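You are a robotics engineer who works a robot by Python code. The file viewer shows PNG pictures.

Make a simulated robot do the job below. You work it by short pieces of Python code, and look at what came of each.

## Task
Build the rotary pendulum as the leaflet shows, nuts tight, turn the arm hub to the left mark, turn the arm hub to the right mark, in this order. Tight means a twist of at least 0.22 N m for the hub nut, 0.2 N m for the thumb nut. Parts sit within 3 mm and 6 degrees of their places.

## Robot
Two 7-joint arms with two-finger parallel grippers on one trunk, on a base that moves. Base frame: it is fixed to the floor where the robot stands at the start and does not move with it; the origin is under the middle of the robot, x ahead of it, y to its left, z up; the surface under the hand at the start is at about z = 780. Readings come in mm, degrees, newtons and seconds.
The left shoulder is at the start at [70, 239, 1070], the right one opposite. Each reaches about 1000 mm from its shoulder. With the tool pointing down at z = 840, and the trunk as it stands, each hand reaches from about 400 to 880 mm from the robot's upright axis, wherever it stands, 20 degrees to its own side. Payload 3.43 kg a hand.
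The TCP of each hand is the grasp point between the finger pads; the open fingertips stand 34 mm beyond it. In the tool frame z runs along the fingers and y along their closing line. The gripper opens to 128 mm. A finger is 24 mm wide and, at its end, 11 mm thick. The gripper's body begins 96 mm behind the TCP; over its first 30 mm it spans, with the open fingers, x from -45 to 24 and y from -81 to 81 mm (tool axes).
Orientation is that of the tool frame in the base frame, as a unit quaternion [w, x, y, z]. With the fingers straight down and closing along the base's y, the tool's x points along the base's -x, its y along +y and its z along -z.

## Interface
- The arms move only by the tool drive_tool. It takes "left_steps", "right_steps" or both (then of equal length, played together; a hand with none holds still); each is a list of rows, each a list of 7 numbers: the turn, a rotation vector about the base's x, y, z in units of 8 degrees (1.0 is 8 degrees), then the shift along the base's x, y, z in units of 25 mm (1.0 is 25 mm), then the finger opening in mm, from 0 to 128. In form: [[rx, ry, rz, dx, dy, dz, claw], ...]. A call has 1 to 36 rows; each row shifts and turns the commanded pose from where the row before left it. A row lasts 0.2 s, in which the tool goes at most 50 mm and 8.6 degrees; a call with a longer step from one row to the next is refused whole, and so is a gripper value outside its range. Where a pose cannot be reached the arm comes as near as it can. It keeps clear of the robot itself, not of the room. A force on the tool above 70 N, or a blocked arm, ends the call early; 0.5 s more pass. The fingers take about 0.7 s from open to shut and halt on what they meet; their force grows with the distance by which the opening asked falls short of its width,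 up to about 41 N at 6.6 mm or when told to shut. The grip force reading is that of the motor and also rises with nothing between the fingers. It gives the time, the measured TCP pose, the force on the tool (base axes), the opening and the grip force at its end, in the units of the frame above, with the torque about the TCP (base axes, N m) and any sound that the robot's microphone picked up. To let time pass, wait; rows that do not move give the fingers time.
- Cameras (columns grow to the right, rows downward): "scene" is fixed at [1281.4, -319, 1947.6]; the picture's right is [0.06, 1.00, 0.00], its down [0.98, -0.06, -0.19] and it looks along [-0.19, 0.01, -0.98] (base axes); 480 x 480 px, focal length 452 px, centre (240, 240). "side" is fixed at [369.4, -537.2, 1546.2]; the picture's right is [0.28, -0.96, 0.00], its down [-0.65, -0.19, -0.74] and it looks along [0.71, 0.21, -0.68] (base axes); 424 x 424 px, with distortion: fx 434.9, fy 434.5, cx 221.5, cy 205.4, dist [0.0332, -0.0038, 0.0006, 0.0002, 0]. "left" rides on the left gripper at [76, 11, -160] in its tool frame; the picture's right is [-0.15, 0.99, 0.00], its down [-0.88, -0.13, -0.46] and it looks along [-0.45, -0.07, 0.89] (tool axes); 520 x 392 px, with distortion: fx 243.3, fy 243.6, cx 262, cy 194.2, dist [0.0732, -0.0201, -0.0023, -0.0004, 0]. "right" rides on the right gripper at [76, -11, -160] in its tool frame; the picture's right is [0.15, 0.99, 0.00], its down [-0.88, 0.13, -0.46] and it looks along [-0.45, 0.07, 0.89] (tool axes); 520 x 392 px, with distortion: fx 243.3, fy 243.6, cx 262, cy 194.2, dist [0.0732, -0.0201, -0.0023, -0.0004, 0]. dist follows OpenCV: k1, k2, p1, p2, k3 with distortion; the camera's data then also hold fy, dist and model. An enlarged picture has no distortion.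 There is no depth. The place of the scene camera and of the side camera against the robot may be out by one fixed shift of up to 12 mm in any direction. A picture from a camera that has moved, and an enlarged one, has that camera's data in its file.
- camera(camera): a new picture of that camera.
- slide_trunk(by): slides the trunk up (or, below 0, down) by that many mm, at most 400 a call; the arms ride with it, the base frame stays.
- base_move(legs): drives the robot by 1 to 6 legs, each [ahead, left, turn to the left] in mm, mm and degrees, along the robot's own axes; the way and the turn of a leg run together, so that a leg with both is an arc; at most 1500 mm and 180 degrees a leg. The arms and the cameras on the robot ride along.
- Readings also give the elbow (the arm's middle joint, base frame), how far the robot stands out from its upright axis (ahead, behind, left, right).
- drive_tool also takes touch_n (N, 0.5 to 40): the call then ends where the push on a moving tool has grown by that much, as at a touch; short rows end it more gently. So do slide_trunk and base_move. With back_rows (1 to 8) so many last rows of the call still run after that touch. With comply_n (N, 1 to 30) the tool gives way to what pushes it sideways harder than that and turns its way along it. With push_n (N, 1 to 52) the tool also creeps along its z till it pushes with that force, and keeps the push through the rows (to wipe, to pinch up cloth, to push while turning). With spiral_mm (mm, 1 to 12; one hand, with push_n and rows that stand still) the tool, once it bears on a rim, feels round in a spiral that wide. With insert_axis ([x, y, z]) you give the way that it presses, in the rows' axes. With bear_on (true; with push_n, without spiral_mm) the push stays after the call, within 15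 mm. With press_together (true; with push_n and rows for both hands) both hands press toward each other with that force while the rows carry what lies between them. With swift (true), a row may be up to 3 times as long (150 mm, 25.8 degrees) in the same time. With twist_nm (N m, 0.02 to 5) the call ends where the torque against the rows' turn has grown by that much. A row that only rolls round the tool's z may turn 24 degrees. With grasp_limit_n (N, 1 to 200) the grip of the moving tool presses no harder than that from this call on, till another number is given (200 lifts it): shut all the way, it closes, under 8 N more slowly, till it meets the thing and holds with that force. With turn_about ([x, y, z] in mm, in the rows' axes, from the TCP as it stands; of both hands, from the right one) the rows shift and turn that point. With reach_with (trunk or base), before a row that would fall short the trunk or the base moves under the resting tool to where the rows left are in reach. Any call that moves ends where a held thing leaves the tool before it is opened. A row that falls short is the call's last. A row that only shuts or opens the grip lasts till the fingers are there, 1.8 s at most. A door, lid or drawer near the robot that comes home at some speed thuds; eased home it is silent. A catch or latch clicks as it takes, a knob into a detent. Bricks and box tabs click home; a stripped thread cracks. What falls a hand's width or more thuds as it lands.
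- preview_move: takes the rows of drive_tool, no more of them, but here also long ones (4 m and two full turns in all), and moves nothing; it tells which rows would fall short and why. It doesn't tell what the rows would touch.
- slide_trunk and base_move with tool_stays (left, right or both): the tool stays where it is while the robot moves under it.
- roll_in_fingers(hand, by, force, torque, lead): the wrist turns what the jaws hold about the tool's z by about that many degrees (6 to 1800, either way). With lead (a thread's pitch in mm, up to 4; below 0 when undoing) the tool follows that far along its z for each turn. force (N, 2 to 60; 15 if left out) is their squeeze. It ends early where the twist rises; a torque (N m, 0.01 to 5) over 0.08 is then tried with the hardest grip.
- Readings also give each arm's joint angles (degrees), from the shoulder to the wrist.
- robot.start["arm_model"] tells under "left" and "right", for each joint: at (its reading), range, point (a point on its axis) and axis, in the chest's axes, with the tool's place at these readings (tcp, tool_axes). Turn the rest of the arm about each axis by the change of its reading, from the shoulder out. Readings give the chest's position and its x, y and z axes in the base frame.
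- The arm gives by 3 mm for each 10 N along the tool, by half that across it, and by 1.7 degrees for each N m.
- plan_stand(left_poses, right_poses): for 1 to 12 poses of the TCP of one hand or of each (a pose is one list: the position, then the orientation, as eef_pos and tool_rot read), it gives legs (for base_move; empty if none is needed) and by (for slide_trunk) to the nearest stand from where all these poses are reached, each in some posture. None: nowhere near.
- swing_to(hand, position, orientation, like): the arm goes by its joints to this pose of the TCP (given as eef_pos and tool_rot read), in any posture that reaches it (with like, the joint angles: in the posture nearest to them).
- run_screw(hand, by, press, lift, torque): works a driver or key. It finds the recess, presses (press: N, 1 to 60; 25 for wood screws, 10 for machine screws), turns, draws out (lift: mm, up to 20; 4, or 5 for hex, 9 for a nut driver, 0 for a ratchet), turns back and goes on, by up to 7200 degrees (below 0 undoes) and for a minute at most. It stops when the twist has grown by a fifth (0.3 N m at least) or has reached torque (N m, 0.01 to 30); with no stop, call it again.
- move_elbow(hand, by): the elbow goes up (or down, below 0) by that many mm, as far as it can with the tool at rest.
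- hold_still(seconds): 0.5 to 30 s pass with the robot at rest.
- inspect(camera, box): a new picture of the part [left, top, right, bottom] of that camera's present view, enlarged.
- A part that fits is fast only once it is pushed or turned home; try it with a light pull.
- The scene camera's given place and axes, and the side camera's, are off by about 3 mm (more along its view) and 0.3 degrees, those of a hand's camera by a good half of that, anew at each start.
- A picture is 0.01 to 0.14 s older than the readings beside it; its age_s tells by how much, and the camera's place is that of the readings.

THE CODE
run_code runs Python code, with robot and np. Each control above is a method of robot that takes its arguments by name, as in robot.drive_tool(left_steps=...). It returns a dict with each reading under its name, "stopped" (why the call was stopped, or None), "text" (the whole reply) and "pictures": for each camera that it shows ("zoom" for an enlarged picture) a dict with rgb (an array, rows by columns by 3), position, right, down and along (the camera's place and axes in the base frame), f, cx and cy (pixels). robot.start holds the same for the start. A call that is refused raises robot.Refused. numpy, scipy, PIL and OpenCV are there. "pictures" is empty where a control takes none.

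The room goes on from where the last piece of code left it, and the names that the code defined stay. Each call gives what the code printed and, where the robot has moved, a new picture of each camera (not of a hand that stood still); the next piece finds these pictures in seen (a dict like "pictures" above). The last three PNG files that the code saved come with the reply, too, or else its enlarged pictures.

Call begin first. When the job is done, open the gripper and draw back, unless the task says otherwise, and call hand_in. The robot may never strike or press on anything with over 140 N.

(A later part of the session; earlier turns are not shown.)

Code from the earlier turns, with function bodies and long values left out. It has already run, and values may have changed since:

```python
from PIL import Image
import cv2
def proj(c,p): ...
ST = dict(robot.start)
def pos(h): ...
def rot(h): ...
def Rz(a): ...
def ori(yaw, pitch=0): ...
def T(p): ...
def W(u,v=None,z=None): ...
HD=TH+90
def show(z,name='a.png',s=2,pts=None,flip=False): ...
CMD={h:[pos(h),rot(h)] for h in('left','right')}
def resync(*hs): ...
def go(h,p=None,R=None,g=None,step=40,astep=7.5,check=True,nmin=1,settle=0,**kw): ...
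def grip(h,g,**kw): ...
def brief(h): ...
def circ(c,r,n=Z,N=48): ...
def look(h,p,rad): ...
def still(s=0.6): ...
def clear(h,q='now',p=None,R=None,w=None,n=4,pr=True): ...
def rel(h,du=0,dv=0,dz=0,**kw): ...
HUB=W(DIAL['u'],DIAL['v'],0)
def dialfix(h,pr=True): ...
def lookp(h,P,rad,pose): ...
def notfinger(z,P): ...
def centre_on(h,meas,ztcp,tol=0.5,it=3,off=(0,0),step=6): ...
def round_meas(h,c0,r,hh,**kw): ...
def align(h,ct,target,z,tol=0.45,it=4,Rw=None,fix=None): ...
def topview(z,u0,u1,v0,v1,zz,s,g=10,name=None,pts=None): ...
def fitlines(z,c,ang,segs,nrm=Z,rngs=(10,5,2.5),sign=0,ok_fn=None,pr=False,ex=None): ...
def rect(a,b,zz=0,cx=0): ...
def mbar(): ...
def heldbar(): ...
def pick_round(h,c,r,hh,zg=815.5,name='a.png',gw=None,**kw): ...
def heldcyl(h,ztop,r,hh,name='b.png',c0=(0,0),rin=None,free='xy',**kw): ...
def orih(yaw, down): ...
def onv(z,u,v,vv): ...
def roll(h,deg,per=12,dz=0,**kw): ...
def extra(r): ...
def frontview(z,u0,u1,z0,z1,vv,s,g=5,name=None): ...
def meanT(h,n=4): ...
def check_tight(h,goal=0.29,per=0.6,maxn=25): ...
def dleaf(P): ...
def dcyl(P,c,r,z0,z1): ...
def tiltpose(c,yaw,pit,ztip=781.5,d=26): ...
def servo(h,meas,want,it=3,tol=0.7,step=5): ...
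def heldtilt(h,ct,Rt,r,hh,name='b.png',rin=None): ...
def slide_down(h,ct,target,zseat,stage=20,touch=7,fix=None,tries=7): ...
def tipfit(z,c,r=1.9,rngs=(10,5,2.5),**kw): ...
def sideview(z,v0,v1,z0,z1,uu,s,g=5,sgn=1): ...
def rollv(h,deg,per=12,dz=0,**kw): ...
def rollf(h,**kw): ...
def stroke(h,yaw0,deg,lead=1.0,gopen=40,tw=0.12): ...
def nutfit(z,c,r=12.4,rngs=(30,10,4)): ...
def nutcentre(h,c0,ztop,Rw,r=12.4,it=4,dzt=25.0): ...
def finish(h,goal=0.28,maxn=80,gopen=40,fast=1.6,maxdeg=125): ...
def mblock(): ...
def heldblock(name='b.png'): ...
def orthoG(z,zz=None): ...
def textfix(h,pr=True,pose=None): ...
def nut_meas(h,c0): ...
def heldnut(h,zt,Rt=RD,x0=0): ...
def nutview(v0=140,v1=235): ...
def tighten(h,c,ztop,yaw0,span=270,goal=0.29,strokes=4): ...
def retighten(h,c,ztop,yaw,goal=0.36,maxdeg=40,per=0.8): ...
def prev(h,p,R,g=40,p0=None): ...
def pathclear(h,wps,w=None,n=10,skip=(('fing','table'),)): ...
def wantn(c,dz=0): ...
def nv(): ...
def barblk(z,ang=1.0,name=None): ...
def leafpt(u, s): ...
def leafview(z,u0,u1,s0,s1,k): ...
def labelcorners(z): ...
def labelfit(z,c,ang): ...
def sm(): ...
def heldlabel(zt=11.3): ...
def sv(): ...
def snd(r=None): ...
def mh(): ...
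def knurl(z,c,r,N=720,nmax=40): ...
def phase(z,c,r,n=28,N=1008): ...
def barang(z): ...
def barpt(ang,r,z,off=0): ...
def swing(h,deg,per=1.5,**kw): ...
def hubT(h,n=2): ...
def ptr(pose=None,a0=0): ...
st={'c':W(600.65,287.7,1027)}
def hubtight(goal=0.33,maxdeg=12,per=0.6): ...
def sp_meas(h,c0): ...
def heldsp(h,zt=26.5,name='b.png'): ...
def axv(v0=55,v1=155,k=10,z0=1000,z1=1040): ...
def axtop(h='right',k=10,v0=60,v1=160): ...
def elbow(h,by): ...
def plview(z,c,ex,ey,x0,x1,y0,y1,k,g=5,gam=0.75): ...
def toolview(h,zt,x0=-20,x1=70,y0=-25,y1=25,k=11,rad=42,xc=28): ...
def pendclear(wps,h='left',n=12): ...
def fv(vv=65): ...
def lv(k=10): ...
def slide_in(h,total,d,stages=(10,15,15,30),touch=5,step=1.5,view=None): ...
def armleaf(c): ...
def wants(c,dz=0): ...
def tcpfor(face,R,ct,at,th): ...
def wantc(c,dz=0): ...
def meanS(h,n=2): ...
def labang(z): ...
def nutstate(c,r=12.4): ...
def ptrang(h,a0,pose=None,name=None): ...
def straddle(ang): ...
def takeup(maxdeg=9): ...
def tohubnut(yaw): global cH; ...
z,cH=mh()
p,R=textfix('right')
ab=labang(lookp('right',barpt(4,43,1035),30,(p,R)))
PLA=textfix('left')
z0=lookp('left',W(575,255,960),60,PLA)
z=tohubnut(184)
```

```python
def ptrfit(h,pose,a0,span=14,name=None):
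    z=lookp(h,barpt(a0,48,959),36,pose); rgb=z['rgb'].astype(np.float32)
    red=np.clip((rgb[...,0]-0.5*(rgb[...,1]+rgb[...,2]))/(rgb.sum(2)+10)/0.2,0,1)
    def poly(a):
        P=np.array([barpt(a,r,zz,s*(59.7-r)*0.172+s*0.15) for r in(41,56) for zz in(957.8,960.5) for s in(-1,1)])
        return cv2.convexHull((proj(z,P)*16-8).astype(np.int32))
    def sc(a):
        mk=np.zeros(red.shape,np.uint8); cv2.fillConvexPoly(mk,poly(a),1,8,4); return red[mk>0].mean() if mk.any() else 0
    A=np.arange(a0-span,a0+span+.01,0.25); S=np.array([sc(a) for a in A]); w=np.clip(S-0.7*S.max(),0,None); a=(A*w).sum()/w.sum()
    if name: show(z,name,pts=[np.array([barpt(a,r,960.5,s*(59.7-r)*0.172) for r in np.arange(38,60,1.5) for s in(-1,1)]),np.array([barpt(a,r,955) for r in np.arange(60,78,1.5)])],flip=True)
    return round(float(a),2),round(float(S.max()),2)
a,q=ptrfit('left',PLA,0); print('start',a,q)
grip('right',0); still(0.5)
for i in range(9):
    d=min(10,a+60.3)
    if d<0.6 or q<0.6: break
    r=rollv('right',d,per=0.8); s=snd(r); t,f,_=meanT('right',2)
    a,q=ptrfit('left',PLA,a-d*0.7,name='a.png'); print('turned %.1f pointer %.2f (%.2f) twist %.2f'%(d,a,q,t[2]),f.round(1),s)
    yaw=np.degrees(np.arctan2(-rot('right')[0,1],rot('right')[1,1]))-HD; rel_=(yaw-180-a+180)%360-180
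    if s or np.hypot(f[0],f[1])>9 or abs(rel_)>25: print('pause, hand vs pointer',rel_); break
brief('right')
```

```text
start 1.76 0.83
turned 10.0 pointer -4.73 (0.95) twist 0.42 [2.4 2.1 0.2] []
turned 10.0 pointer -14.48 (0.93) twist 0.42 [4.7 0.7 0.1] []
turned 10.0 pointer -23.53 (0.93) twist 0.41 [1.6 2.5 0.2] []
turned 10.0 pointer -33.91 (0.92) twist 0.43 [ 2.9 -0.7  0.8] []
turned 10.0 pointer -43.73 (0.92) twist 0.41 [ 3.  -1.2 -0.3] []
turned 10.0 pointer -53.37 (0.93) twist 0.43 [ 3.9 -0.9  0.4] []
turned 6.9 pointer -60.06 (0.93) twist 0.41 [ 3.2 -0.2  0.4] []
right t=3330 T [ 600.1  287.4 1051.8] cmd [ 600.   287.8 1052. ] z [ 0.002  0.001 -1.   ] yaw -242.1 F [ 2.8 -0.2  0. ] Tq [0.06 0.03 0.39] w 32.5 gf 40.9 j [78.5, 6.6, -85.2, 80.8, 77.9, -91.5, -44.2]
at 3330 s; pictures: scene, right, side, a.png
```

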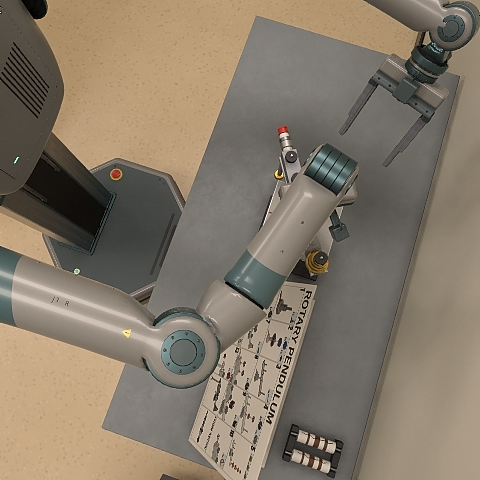

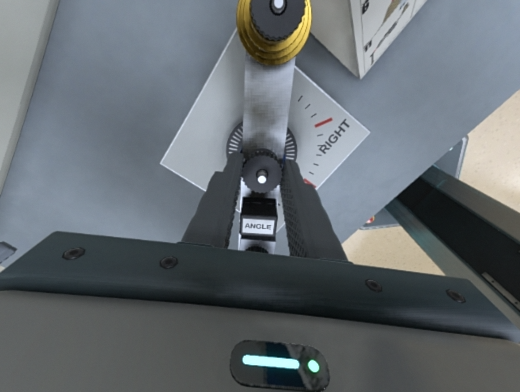

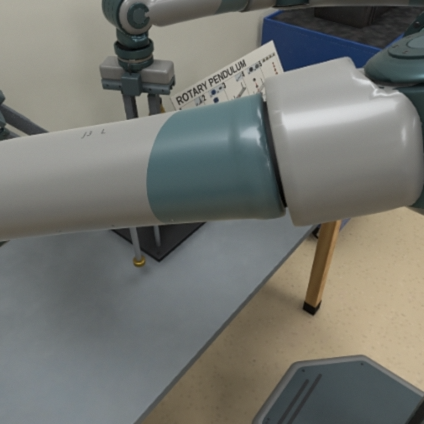

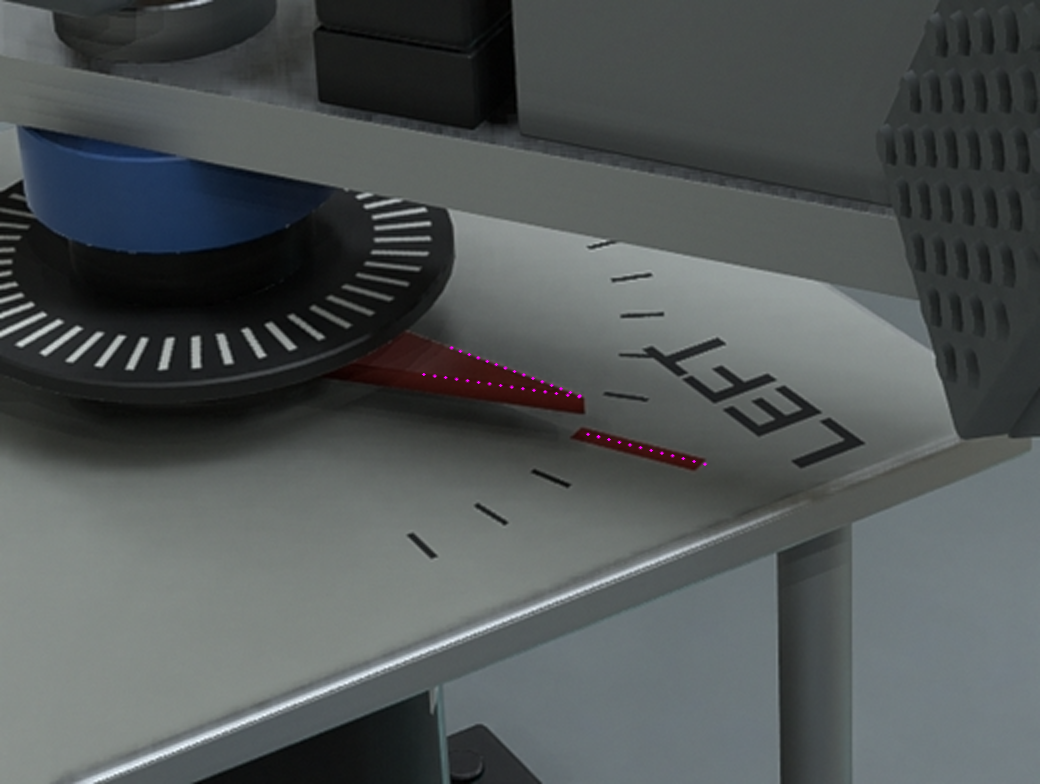

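```python
grip('right',52); still(); resync('right'); z,cH=mh(); print('phase',phase(z,cH,16.3))
rel('right',dz=80,step=10); still(6)
print('left mark:',ptrfit('left',PLA,-60,span=8,name='a.png'))
go('right',W(590,250,1132),ori(HD+30),step=15); go('right',W(545,250,1125),ori(HD-57),step=15,settle=2); still(); brief('right'); clear('right')
def labang(z,a0=1.5):
    c,a,P=fitlines(z,barpt(a0,43,1035.0),a0,rect(13,7),rngs=(25,10,4),sign=-1); t=T(c); return round(a,2),round(float(np.degrees(np.arctan2(t[0]-600.65,287.68-t[1]))),2)
p,R=textfix('right'); z=lookp('right',barpt(-58,80,1035),70,(p,R)); print('bar',labang(lookp('right',barpt(-58,43,1035),30,(p,R)),-58))
show(z,'b.png',pts=[circ(barpt(-57.7,125,1051.5),1.9),circ(barpt(-57.7,75,1051.5),1.9)])
```

```text
phase (np.float64(3.552822298647093), np.float64(4.2210525675799895))
left mark: (-59.71, 0.92)
right t=3346 T [ 544.7  249.7 1124.4] cmd [ 544.9  249.9 1124.9] z [-0.001 -0.003 -1.   ] yaw -56.8 F [ 0.  -0.1 -0.1] Tq [-0.04  0.03  0.01] w 52.3 gf 0.0 j [80.4, 0.4, -78.2, 83.0, 78.6, -100.1, 137.5]
right clear [(54, 'fing', 'blk'), (57, 'fing', 'bar'), (87, 'fing', 'shaft'), (105, 'fing', 'pend')]
textfix 41 u range 136.0 [ 0.61  0.86  0.26  0.06 -0.04 -0.05] rms 0.53
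bar (np.float64(-58.07), -58.59)
at 3346 s; pictures: scene, right, side, a.png, b.png
```

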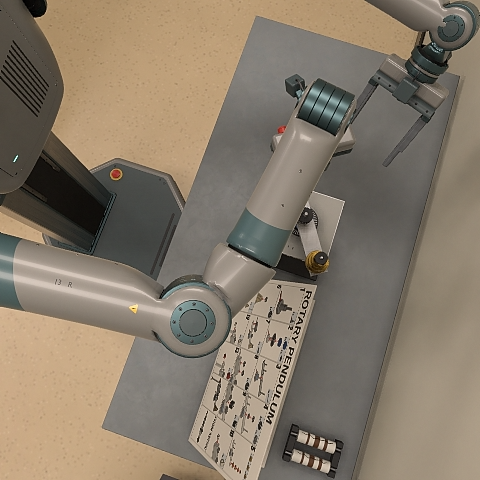

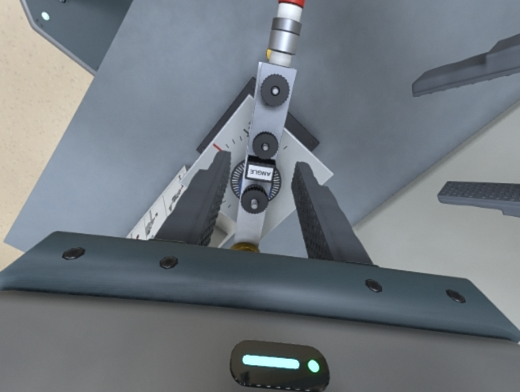

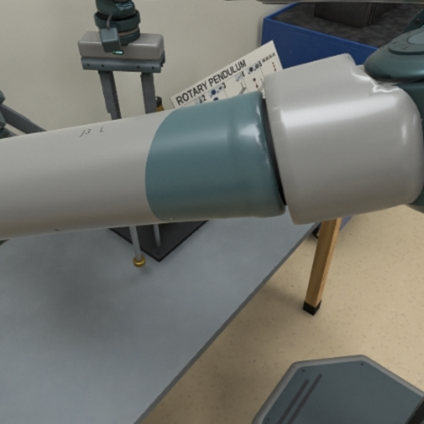

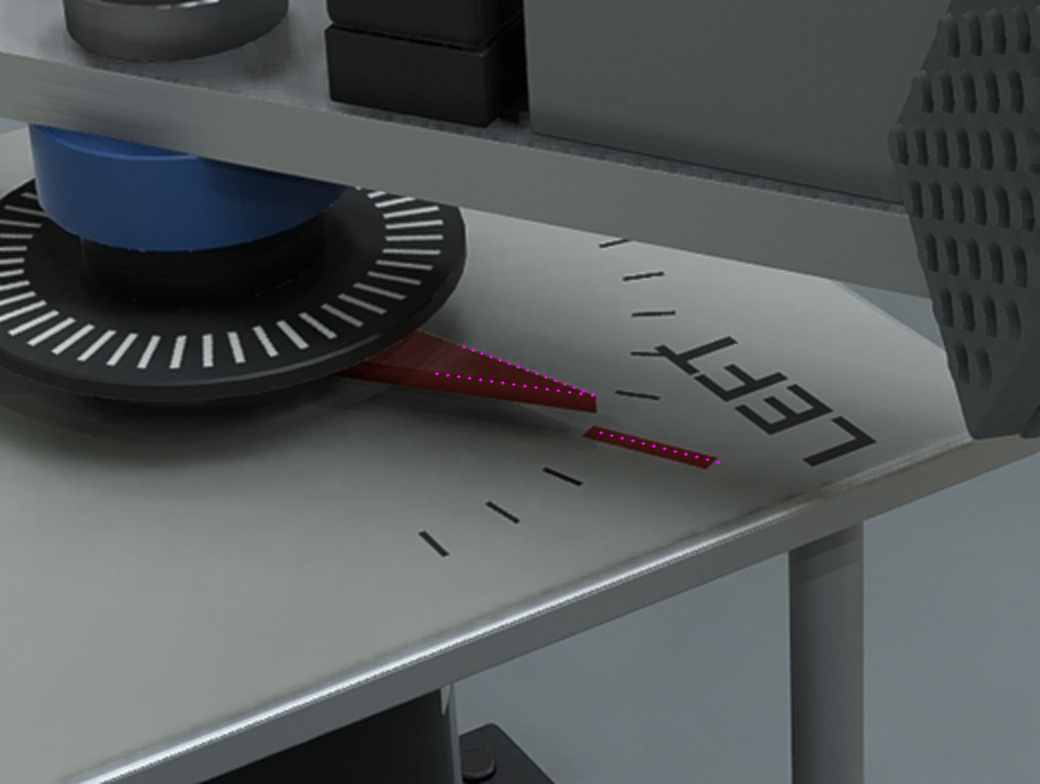

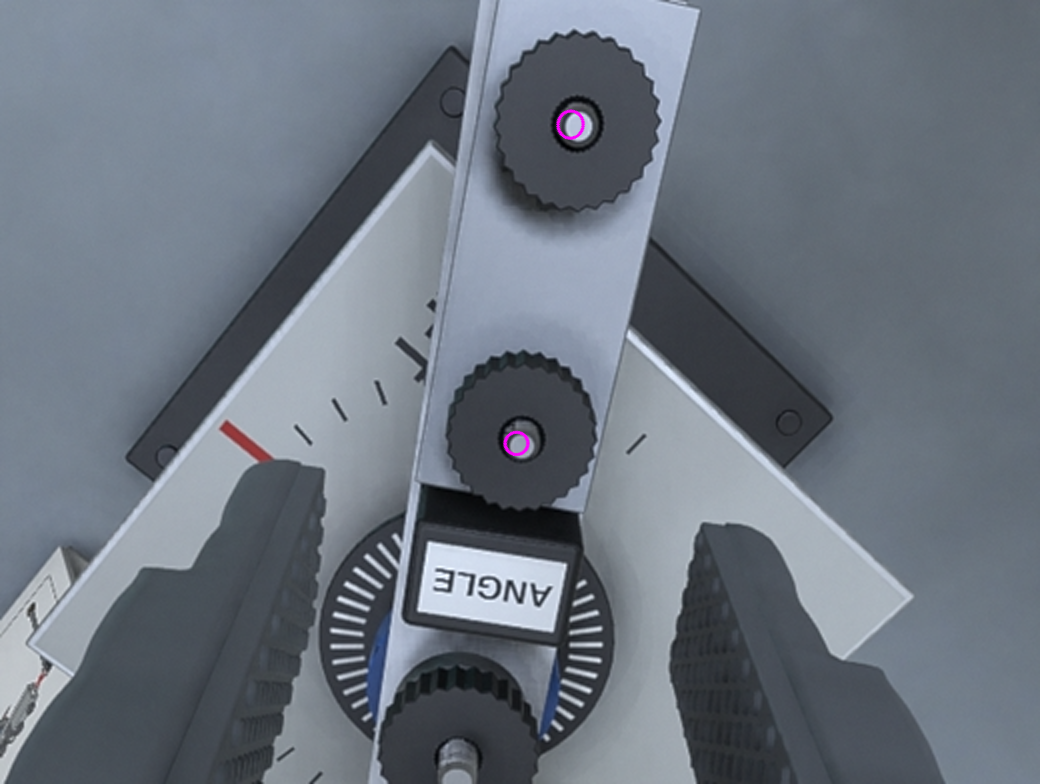

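```python
go('left',W(360,330,1140),ori(HD-95,42),step=25); go('left',W(350,150,1130),ori(HD-70,42),step=25,settle=2); still(); print(ST['left_joint angles'])
PLA=textfix('left'); print('pointer',ptrfit('left',PLA,-60,span=8))
show(lookp('left',W(620,255,960),70,PLA),'a.png',flip=True)
straddle(-58.2); brief('right')
p,R=CMD['right']; rows=[]; q=p.copy(); c=np.array([HUB[0],HUB[1],p[2]])
for i in range(30):
    q2=c+Rz(124*(i+1)/30)@(p-c); rows.append([0,0,124/30/8,*map(float,(q2-q)/25),36.]); q=q2
print(robot.preview_move(right_steps=rows)['text'][:200])
```

```text
[49.0, 79.7, -55.8, 123.9, 104.3, -52.6, -36.5]
textfix 100 u range 139.0 [ 0.44  0.17 -0.7   0.07  0.02  0.19] rms 0.55
pointer (-52.4, 0.0)
  err [ 0.9  -0.44] z 1098.7
  err [-0.27  0.09] z 1075.5
  err [-0.27  0.08] z 1075.5
few patches 0
  err [-0.71 -0.25] z 1049.8
right t=3358 T [ 514.3  235.1 1050.3] cmd [ 514.9  234.6 1050.4] z [-0.    -0.004 -1.   ] yaw -59.5 F [-0.4 -0.4 -0.4] Tq [0.01 0.   0.03] w 36.2 gf 0.0 j [74.9, -3.0, -81.3, 80.0, 73.4, -96.3, 140.7]
every row is in reach
at 3358 s; pictures: scene, right, left, side, a.png
```

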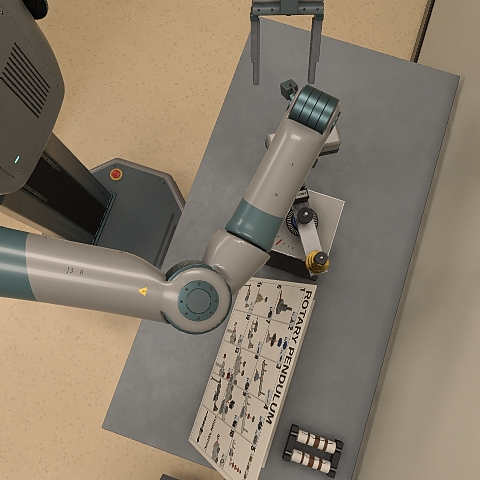

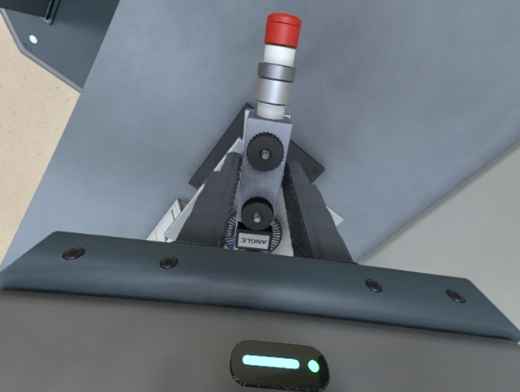

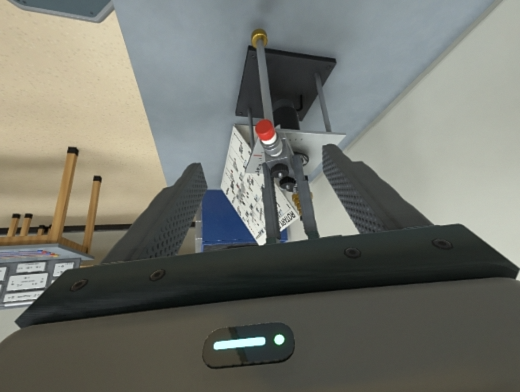

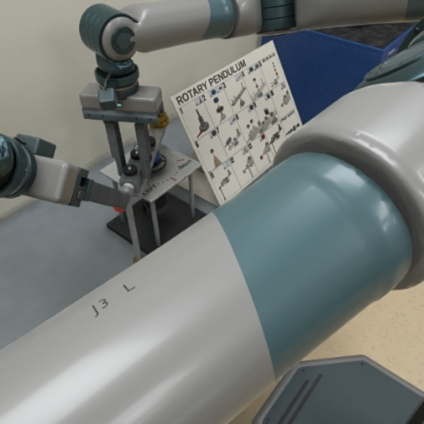

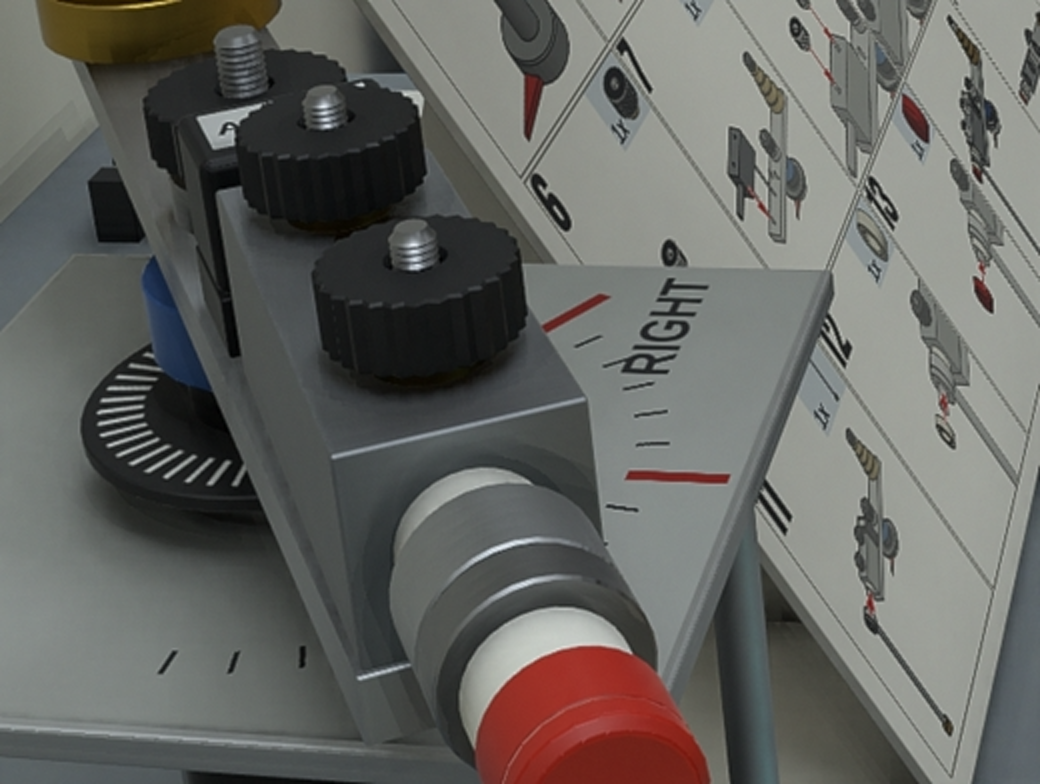

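```python
def handang():
    t=T(pos('right')); return np.degrees(np.arctan2(t[0]-600.65,287.68-t[1])),np.hypot(t[0]-600.65,287.68-t[1])
for d in (5,15,15,15,15,15,15,16):
    r=swing('right',d,per=0.8); s=snd(r); tq,f=hubT('right'); ha,hr=handang()
    pa=ptrfit('left',PLA,ha-4.5,span=6) if ha>-30 else None
    print('hand %.1f r %.1f z %.1f torque %.2f'%(ha,hr,pos('right')[2],tq),f.round(1),s,'pointer',pa)
    if r['stopped'] or s or np.linalg.norm(f)>9: break
clear('right'); PLA=textfix('left'); print(ptrfit('left',PLA,ha-4.5,span=6,name='a.png'))
show(lookp('left',W(730,200,830),50,PLA),'b.png',flip=True)
```

```text
hand -54.4 r 100.3 z 1051.1 torque -0.40 [-2.3  2.9  0. ] [] pointer None
hand -38.5 r 100.1 z 1050.6 torque -0.46 [-2.6  3.1 -0.8] [] pointer None
hand -24.1 r 101.8 z 1050.6 torque -0.38 [-2.2  2.6 -0.6] [] pointer (-27.55, 0.95)
hand -8.6 r 99.9 z 1050.9 torque -0.50 [-4.4  1.4  0.1] [] pointer (-12.58, 0.94)
hand 6.1 r 101.2 z 1050.8 torque -0.38 [-3.2 -0.  -0.2] [] pointer (1.62, 0.96)
hand 21.7 r 101.1 z 1050.4 torque -0.47 [-3.8 -1.7 -0.6] [] pointer (16.96, 0.96)
hand 36.5 r 101.4 z 1049.7 torque -0.34 [-2.9 -0.8 -0.2] [] pointer (32.04, 0.96)
hand 51.4 r 101.7 z 1050.1 torque -0.48 [-3.  -2.9  0.1] [] pointer (47.14, 0.86)
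right clear [(21, 'fing', 'blk'), (40, 'fing', 'bar'), (67, 'fing', 'pend'), (74, 'body', 'blk')]
textfix 198 u range 147.0 [-0.16  1.12 -0.17 -0.01 -0.01  0.01] rms 0.29
(47.35, 0.87)
at 3398 s; pictures: scene, right, side, a.png, b.png
```

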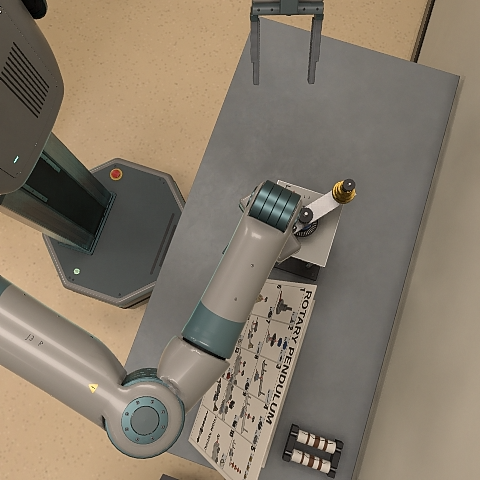

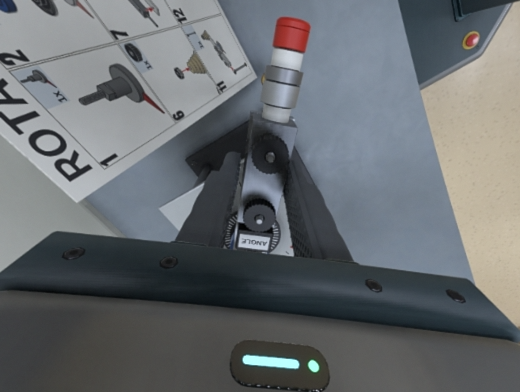

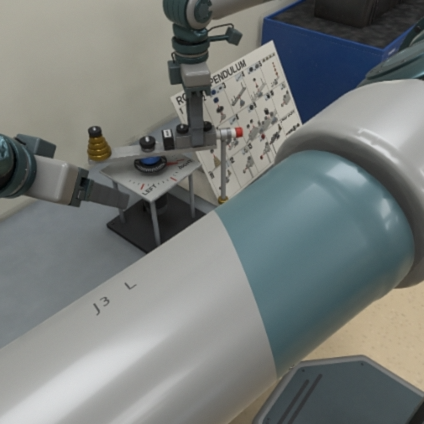

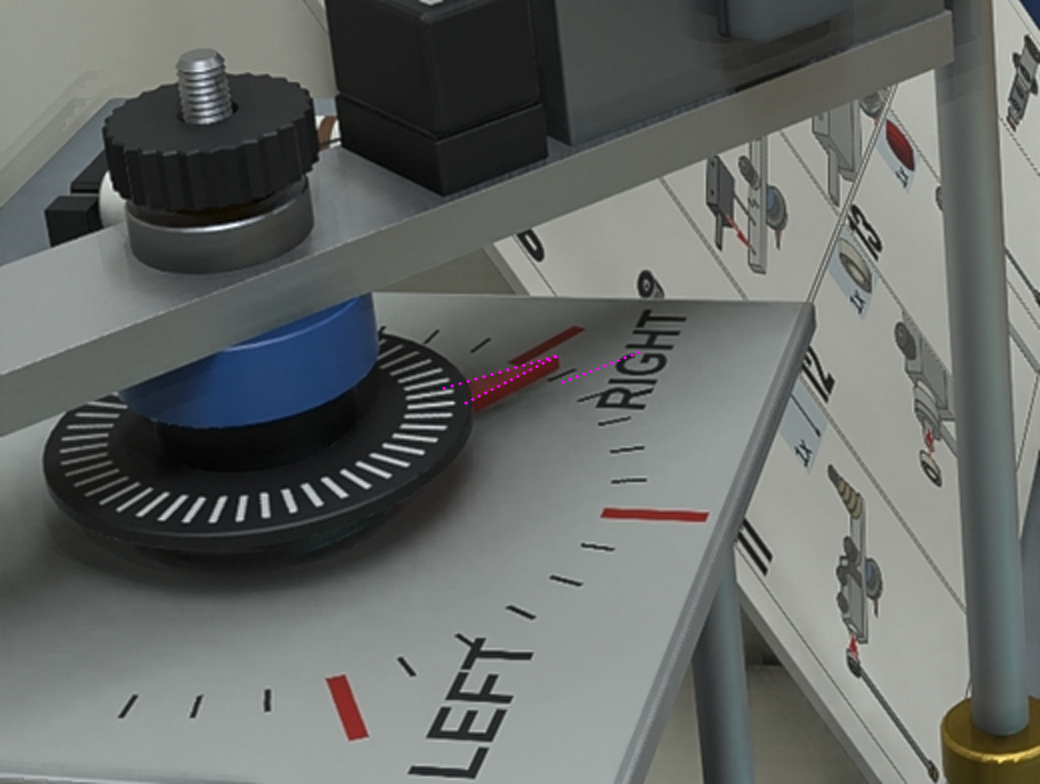

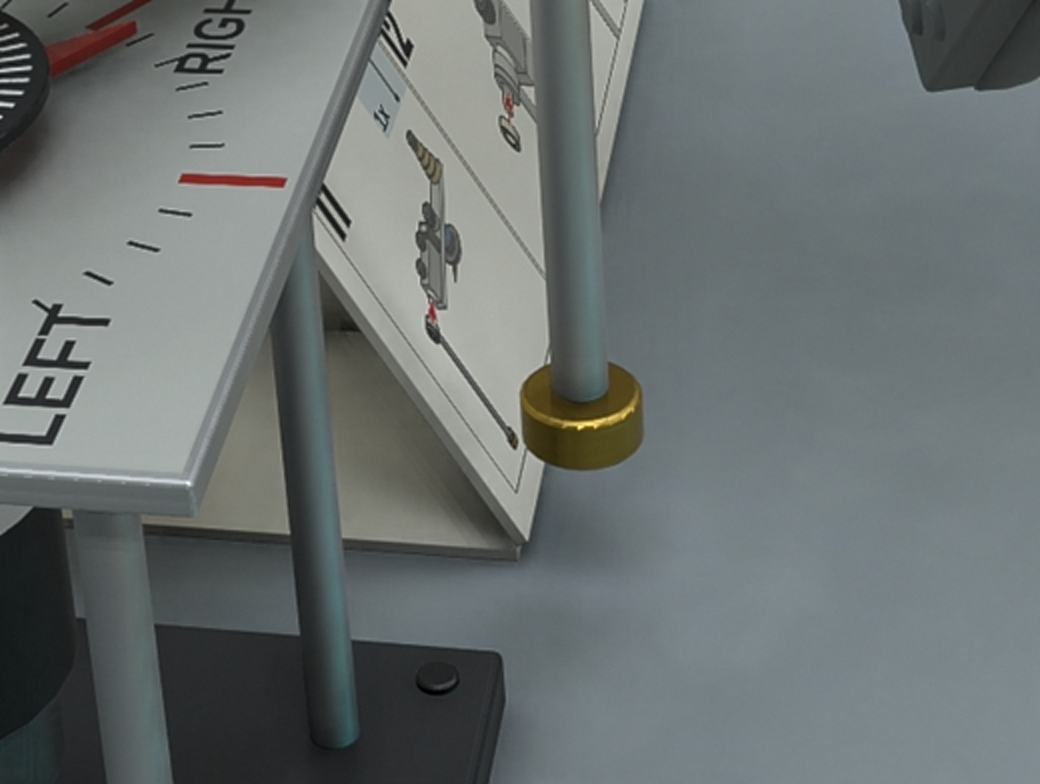

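```python
def tipfitp(h,pose,a0,span=6,name=None):
    z=lookp(h,barpt(a0,55,959),26,pose); rgb=z['rgb'].astype(np.float32)
    red=np.clip((rgb[...,0]-0.5*(rgb[...,1]+rgb[...,2]))/(rgb.sum(2)+10)/0.2,0,1)
    def sc(a):
        P=np.array([barpt(a,r,zz,s*(59.7-r)*0.172+s*0.15) for r in(51,58.5) for zz in(957.8,960.5) for s in(-1,1)])
        mk=np.zeros(red.shape,np.uint8); cv2.fillConvexPoly(mk,cv2.convexHull((proj(z,P)*16-8).astype(np.int32)),1,8,4); return red[mk>0].mean()
    A=np.arange(a0-span,a0+span+.01,0.2); S=np.array([sc(a) for a in A]); w=np.clip(S-0.85*S.max(),0,None); a=(A*w).sum()/w.sum()
    if name: show(z,name,pts=[np.array([barpt(a,r,960.5,s*(59.7-r)*0.172) for r in np.arange(45,60,1.0) for s in(-1,1)]),np.array([barpt(a,r,955) for r in np.arange(60,78,1.5)])],flip=True)
    return round(float(a),2),round(float(S.max()),2)
print(tipfitp('left',PLA,47))
leaf0=lookp('left',W(737,215,812),40,PLA)
swing('right',8.5,per=0.4); tq,f=hubT('right',4); print(handang(),tq.round(2),f.round(1),tipfitp('left',PLA,56,name='a.png'))
show(lookp('left',W(737,215,812),40,PLA),'b.png',flip=True)
```

```text
(48.43, 0.94)
(np.float64(60.4898233274305), np.float64(103.29709535447684)) -0.4 [-0.4 -3.9  0.5] (55.68, 0.95)
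at 3404 s; pictures: scene, right, side, a.png, b.png
```

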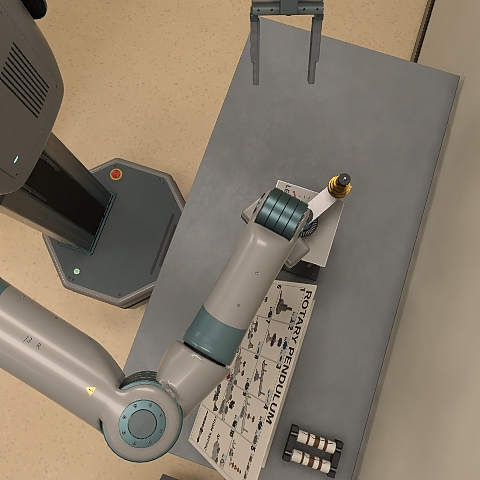

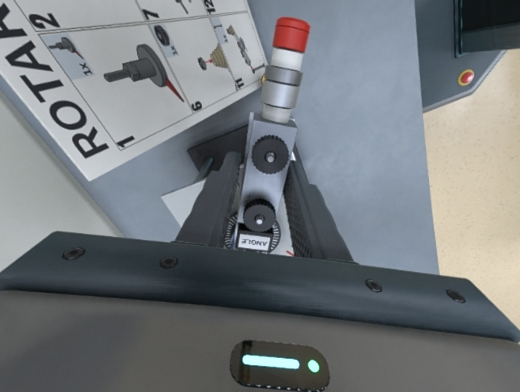

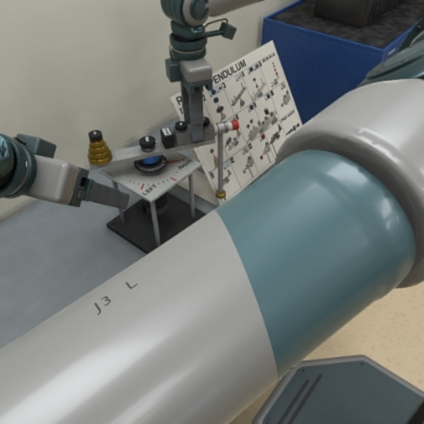

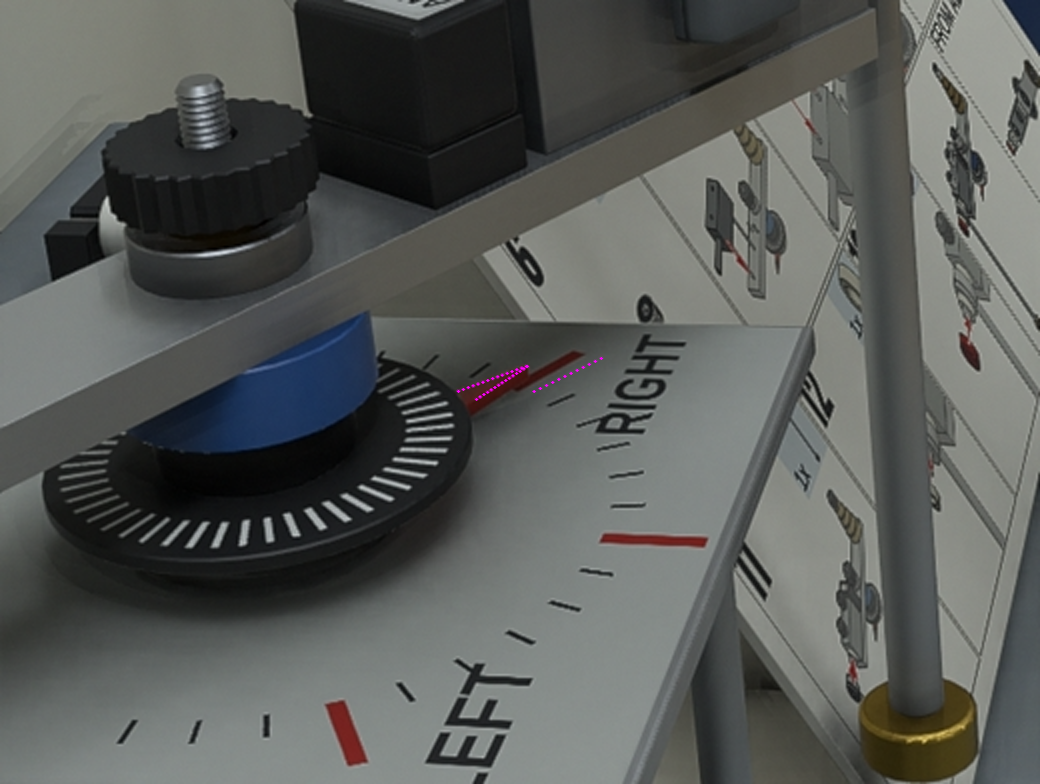

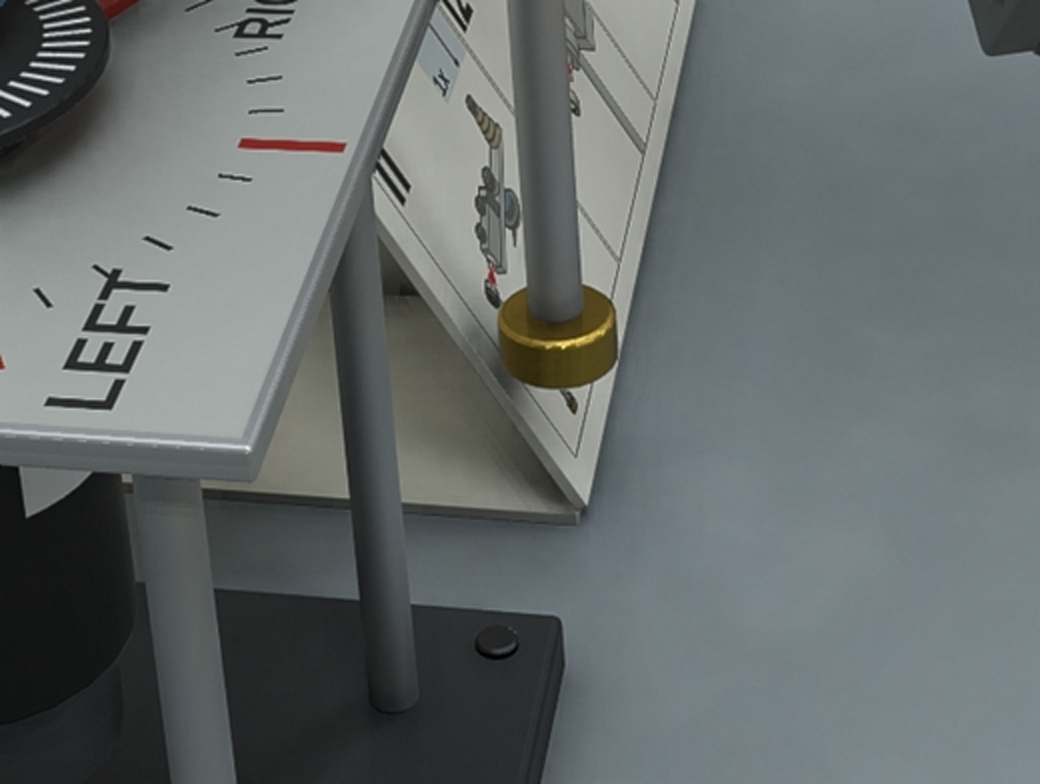

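```python
a=55.7
for i in range(6):
    d=min(1.6,59.8-a)
    if d<0.35: break
    r=swing('right',d,per=0.25); tq,f=hubT('right',3); a,q=tipfitp('left',PLA,a+d,span=4,name='a.png'); print(np.round(handang(),1),tq.round(2),f.round(1),a,q,snd(r))
    if abs(tq)>0.65: break
show(lookp('left',W(737,215,812),40,PLA),'b.png',flip=True)
```

```text
[ 62.3 101.1] -0.41 [-0.7 -4.   0.7] 57.41 0.93 []
[ 63.6 103.3] -0.45 [-0.6 -4.3  0.9] 59.11 0.91 []
[ 64.8 101.6] -0.43 [-0.4 -4.4  1. ] 59.84 0.92 []
at 3413 s; pictures: scene, right, side, a.png, b.png
```

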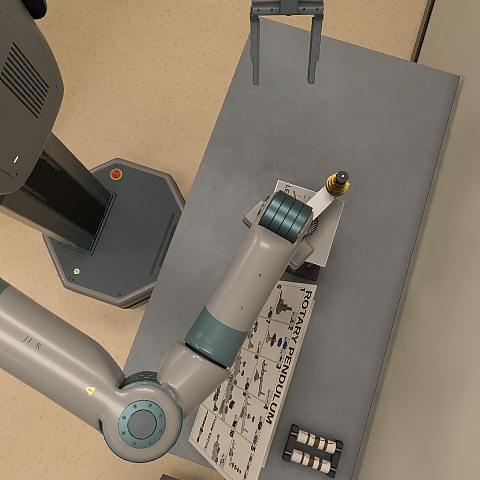

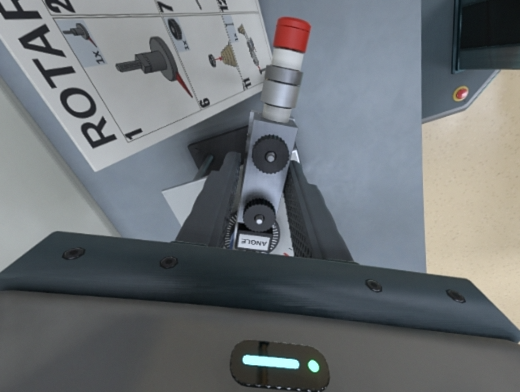

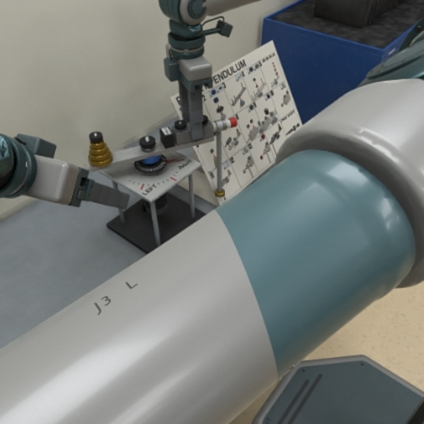

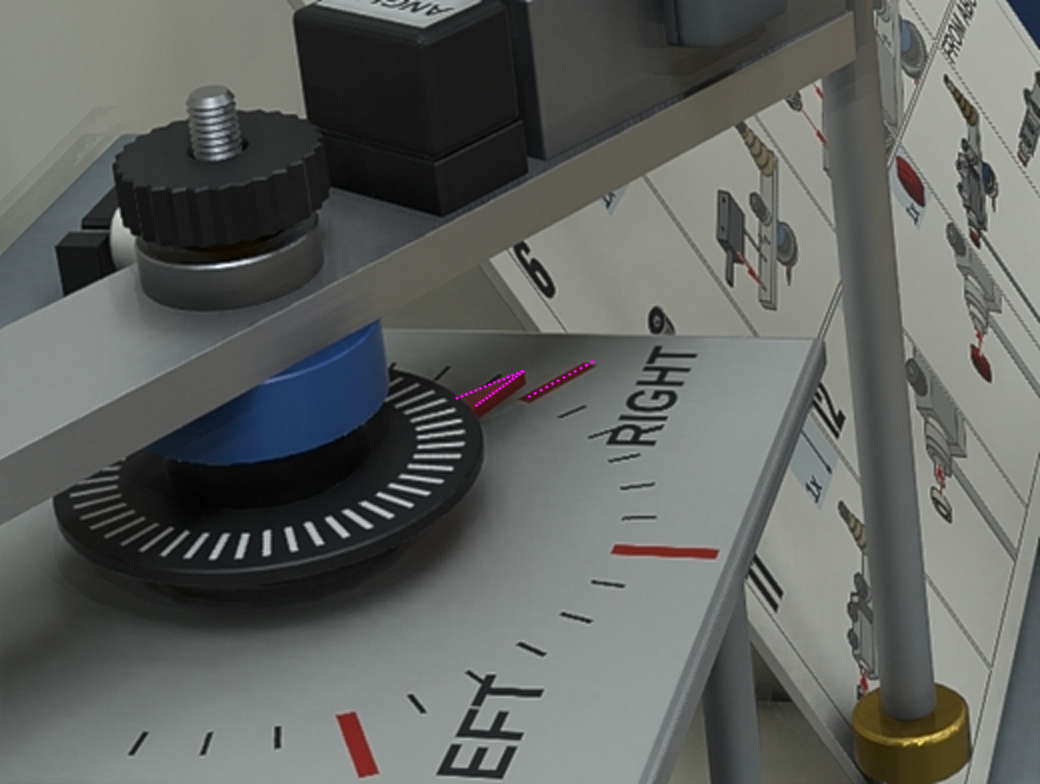

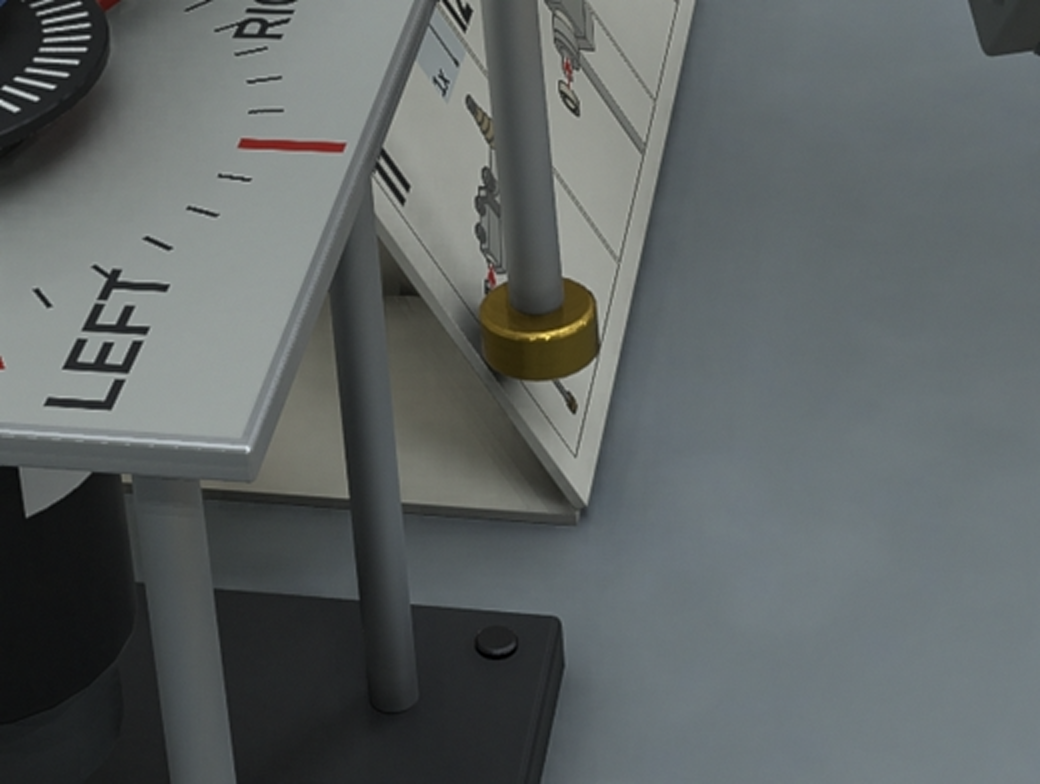

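```python
for i in range(9):
    r=swing('right',-0.8,per=0.27); tq,f=hubT('right',3); a,q=tipfitp('left',PLA,60,span=4,name='a.png'); print(np.round(handang(),1),tq.round(2),f.round(1),a,q,snd(r))
    if tq>0.33 or a<59.3 or handang()[0]<57.9: break
grip('right',46); still(); resync('right'); rel('right',dz=75,step=8,settle=2); still(3)
p,R=textfix('right'); print('bar',labang(lookp('right',barpt(59,43,1035),30,(p,R)),59),'pointer',tipfitp('left',PLA,60,span=4,name='a.png'))
show(lookp('left',W(737,215,812),40,PLA),'b.png',flip=True)
```

```text
[ 64.7 101.6] -0.26 [-0.3 -2.7  0.8] 59.88 0.92 []
[ 63.5 100.8] -0.03 [ 0.  -0.2 -0.4] 59.91 0.92 []
[ 62.4 101.2] -0.02 [-0.  -0.3 -0.2] 59.89 0.92 []
[ 62.7 101.7] 0.01 [0.4 0.  0.3] 59.89 0.93 []
[ 61.3 100.6] 0.06 [0.2 0.4 0.1] 59.95 0.93 []
[ 60.5 101.9] 0.13 [ 1.1  0.6 -0.2] 59.91 0.92 []
[ 59.9 101. ] 0.22 [ 1.1  1.5 -0. ] 59.86 0.92 []
[ 58.8 101.7] 0.14 [1.  0.8 0. ] 59.78 0.91 []
[ 57.9 100.7] 0.08 [ 0.4  0.6 -0.5] 59.65 0.91 []
textfix 63 u range 114.0 [ 0.87 -0.15  0.27 -0.   -0.   -0.03] rms 0.48
bar (np.float64(58.94), 58.47) pointer (59.57, 0.9)
at 3440 s; pictures: scene, right, side, a.png, b.png
```

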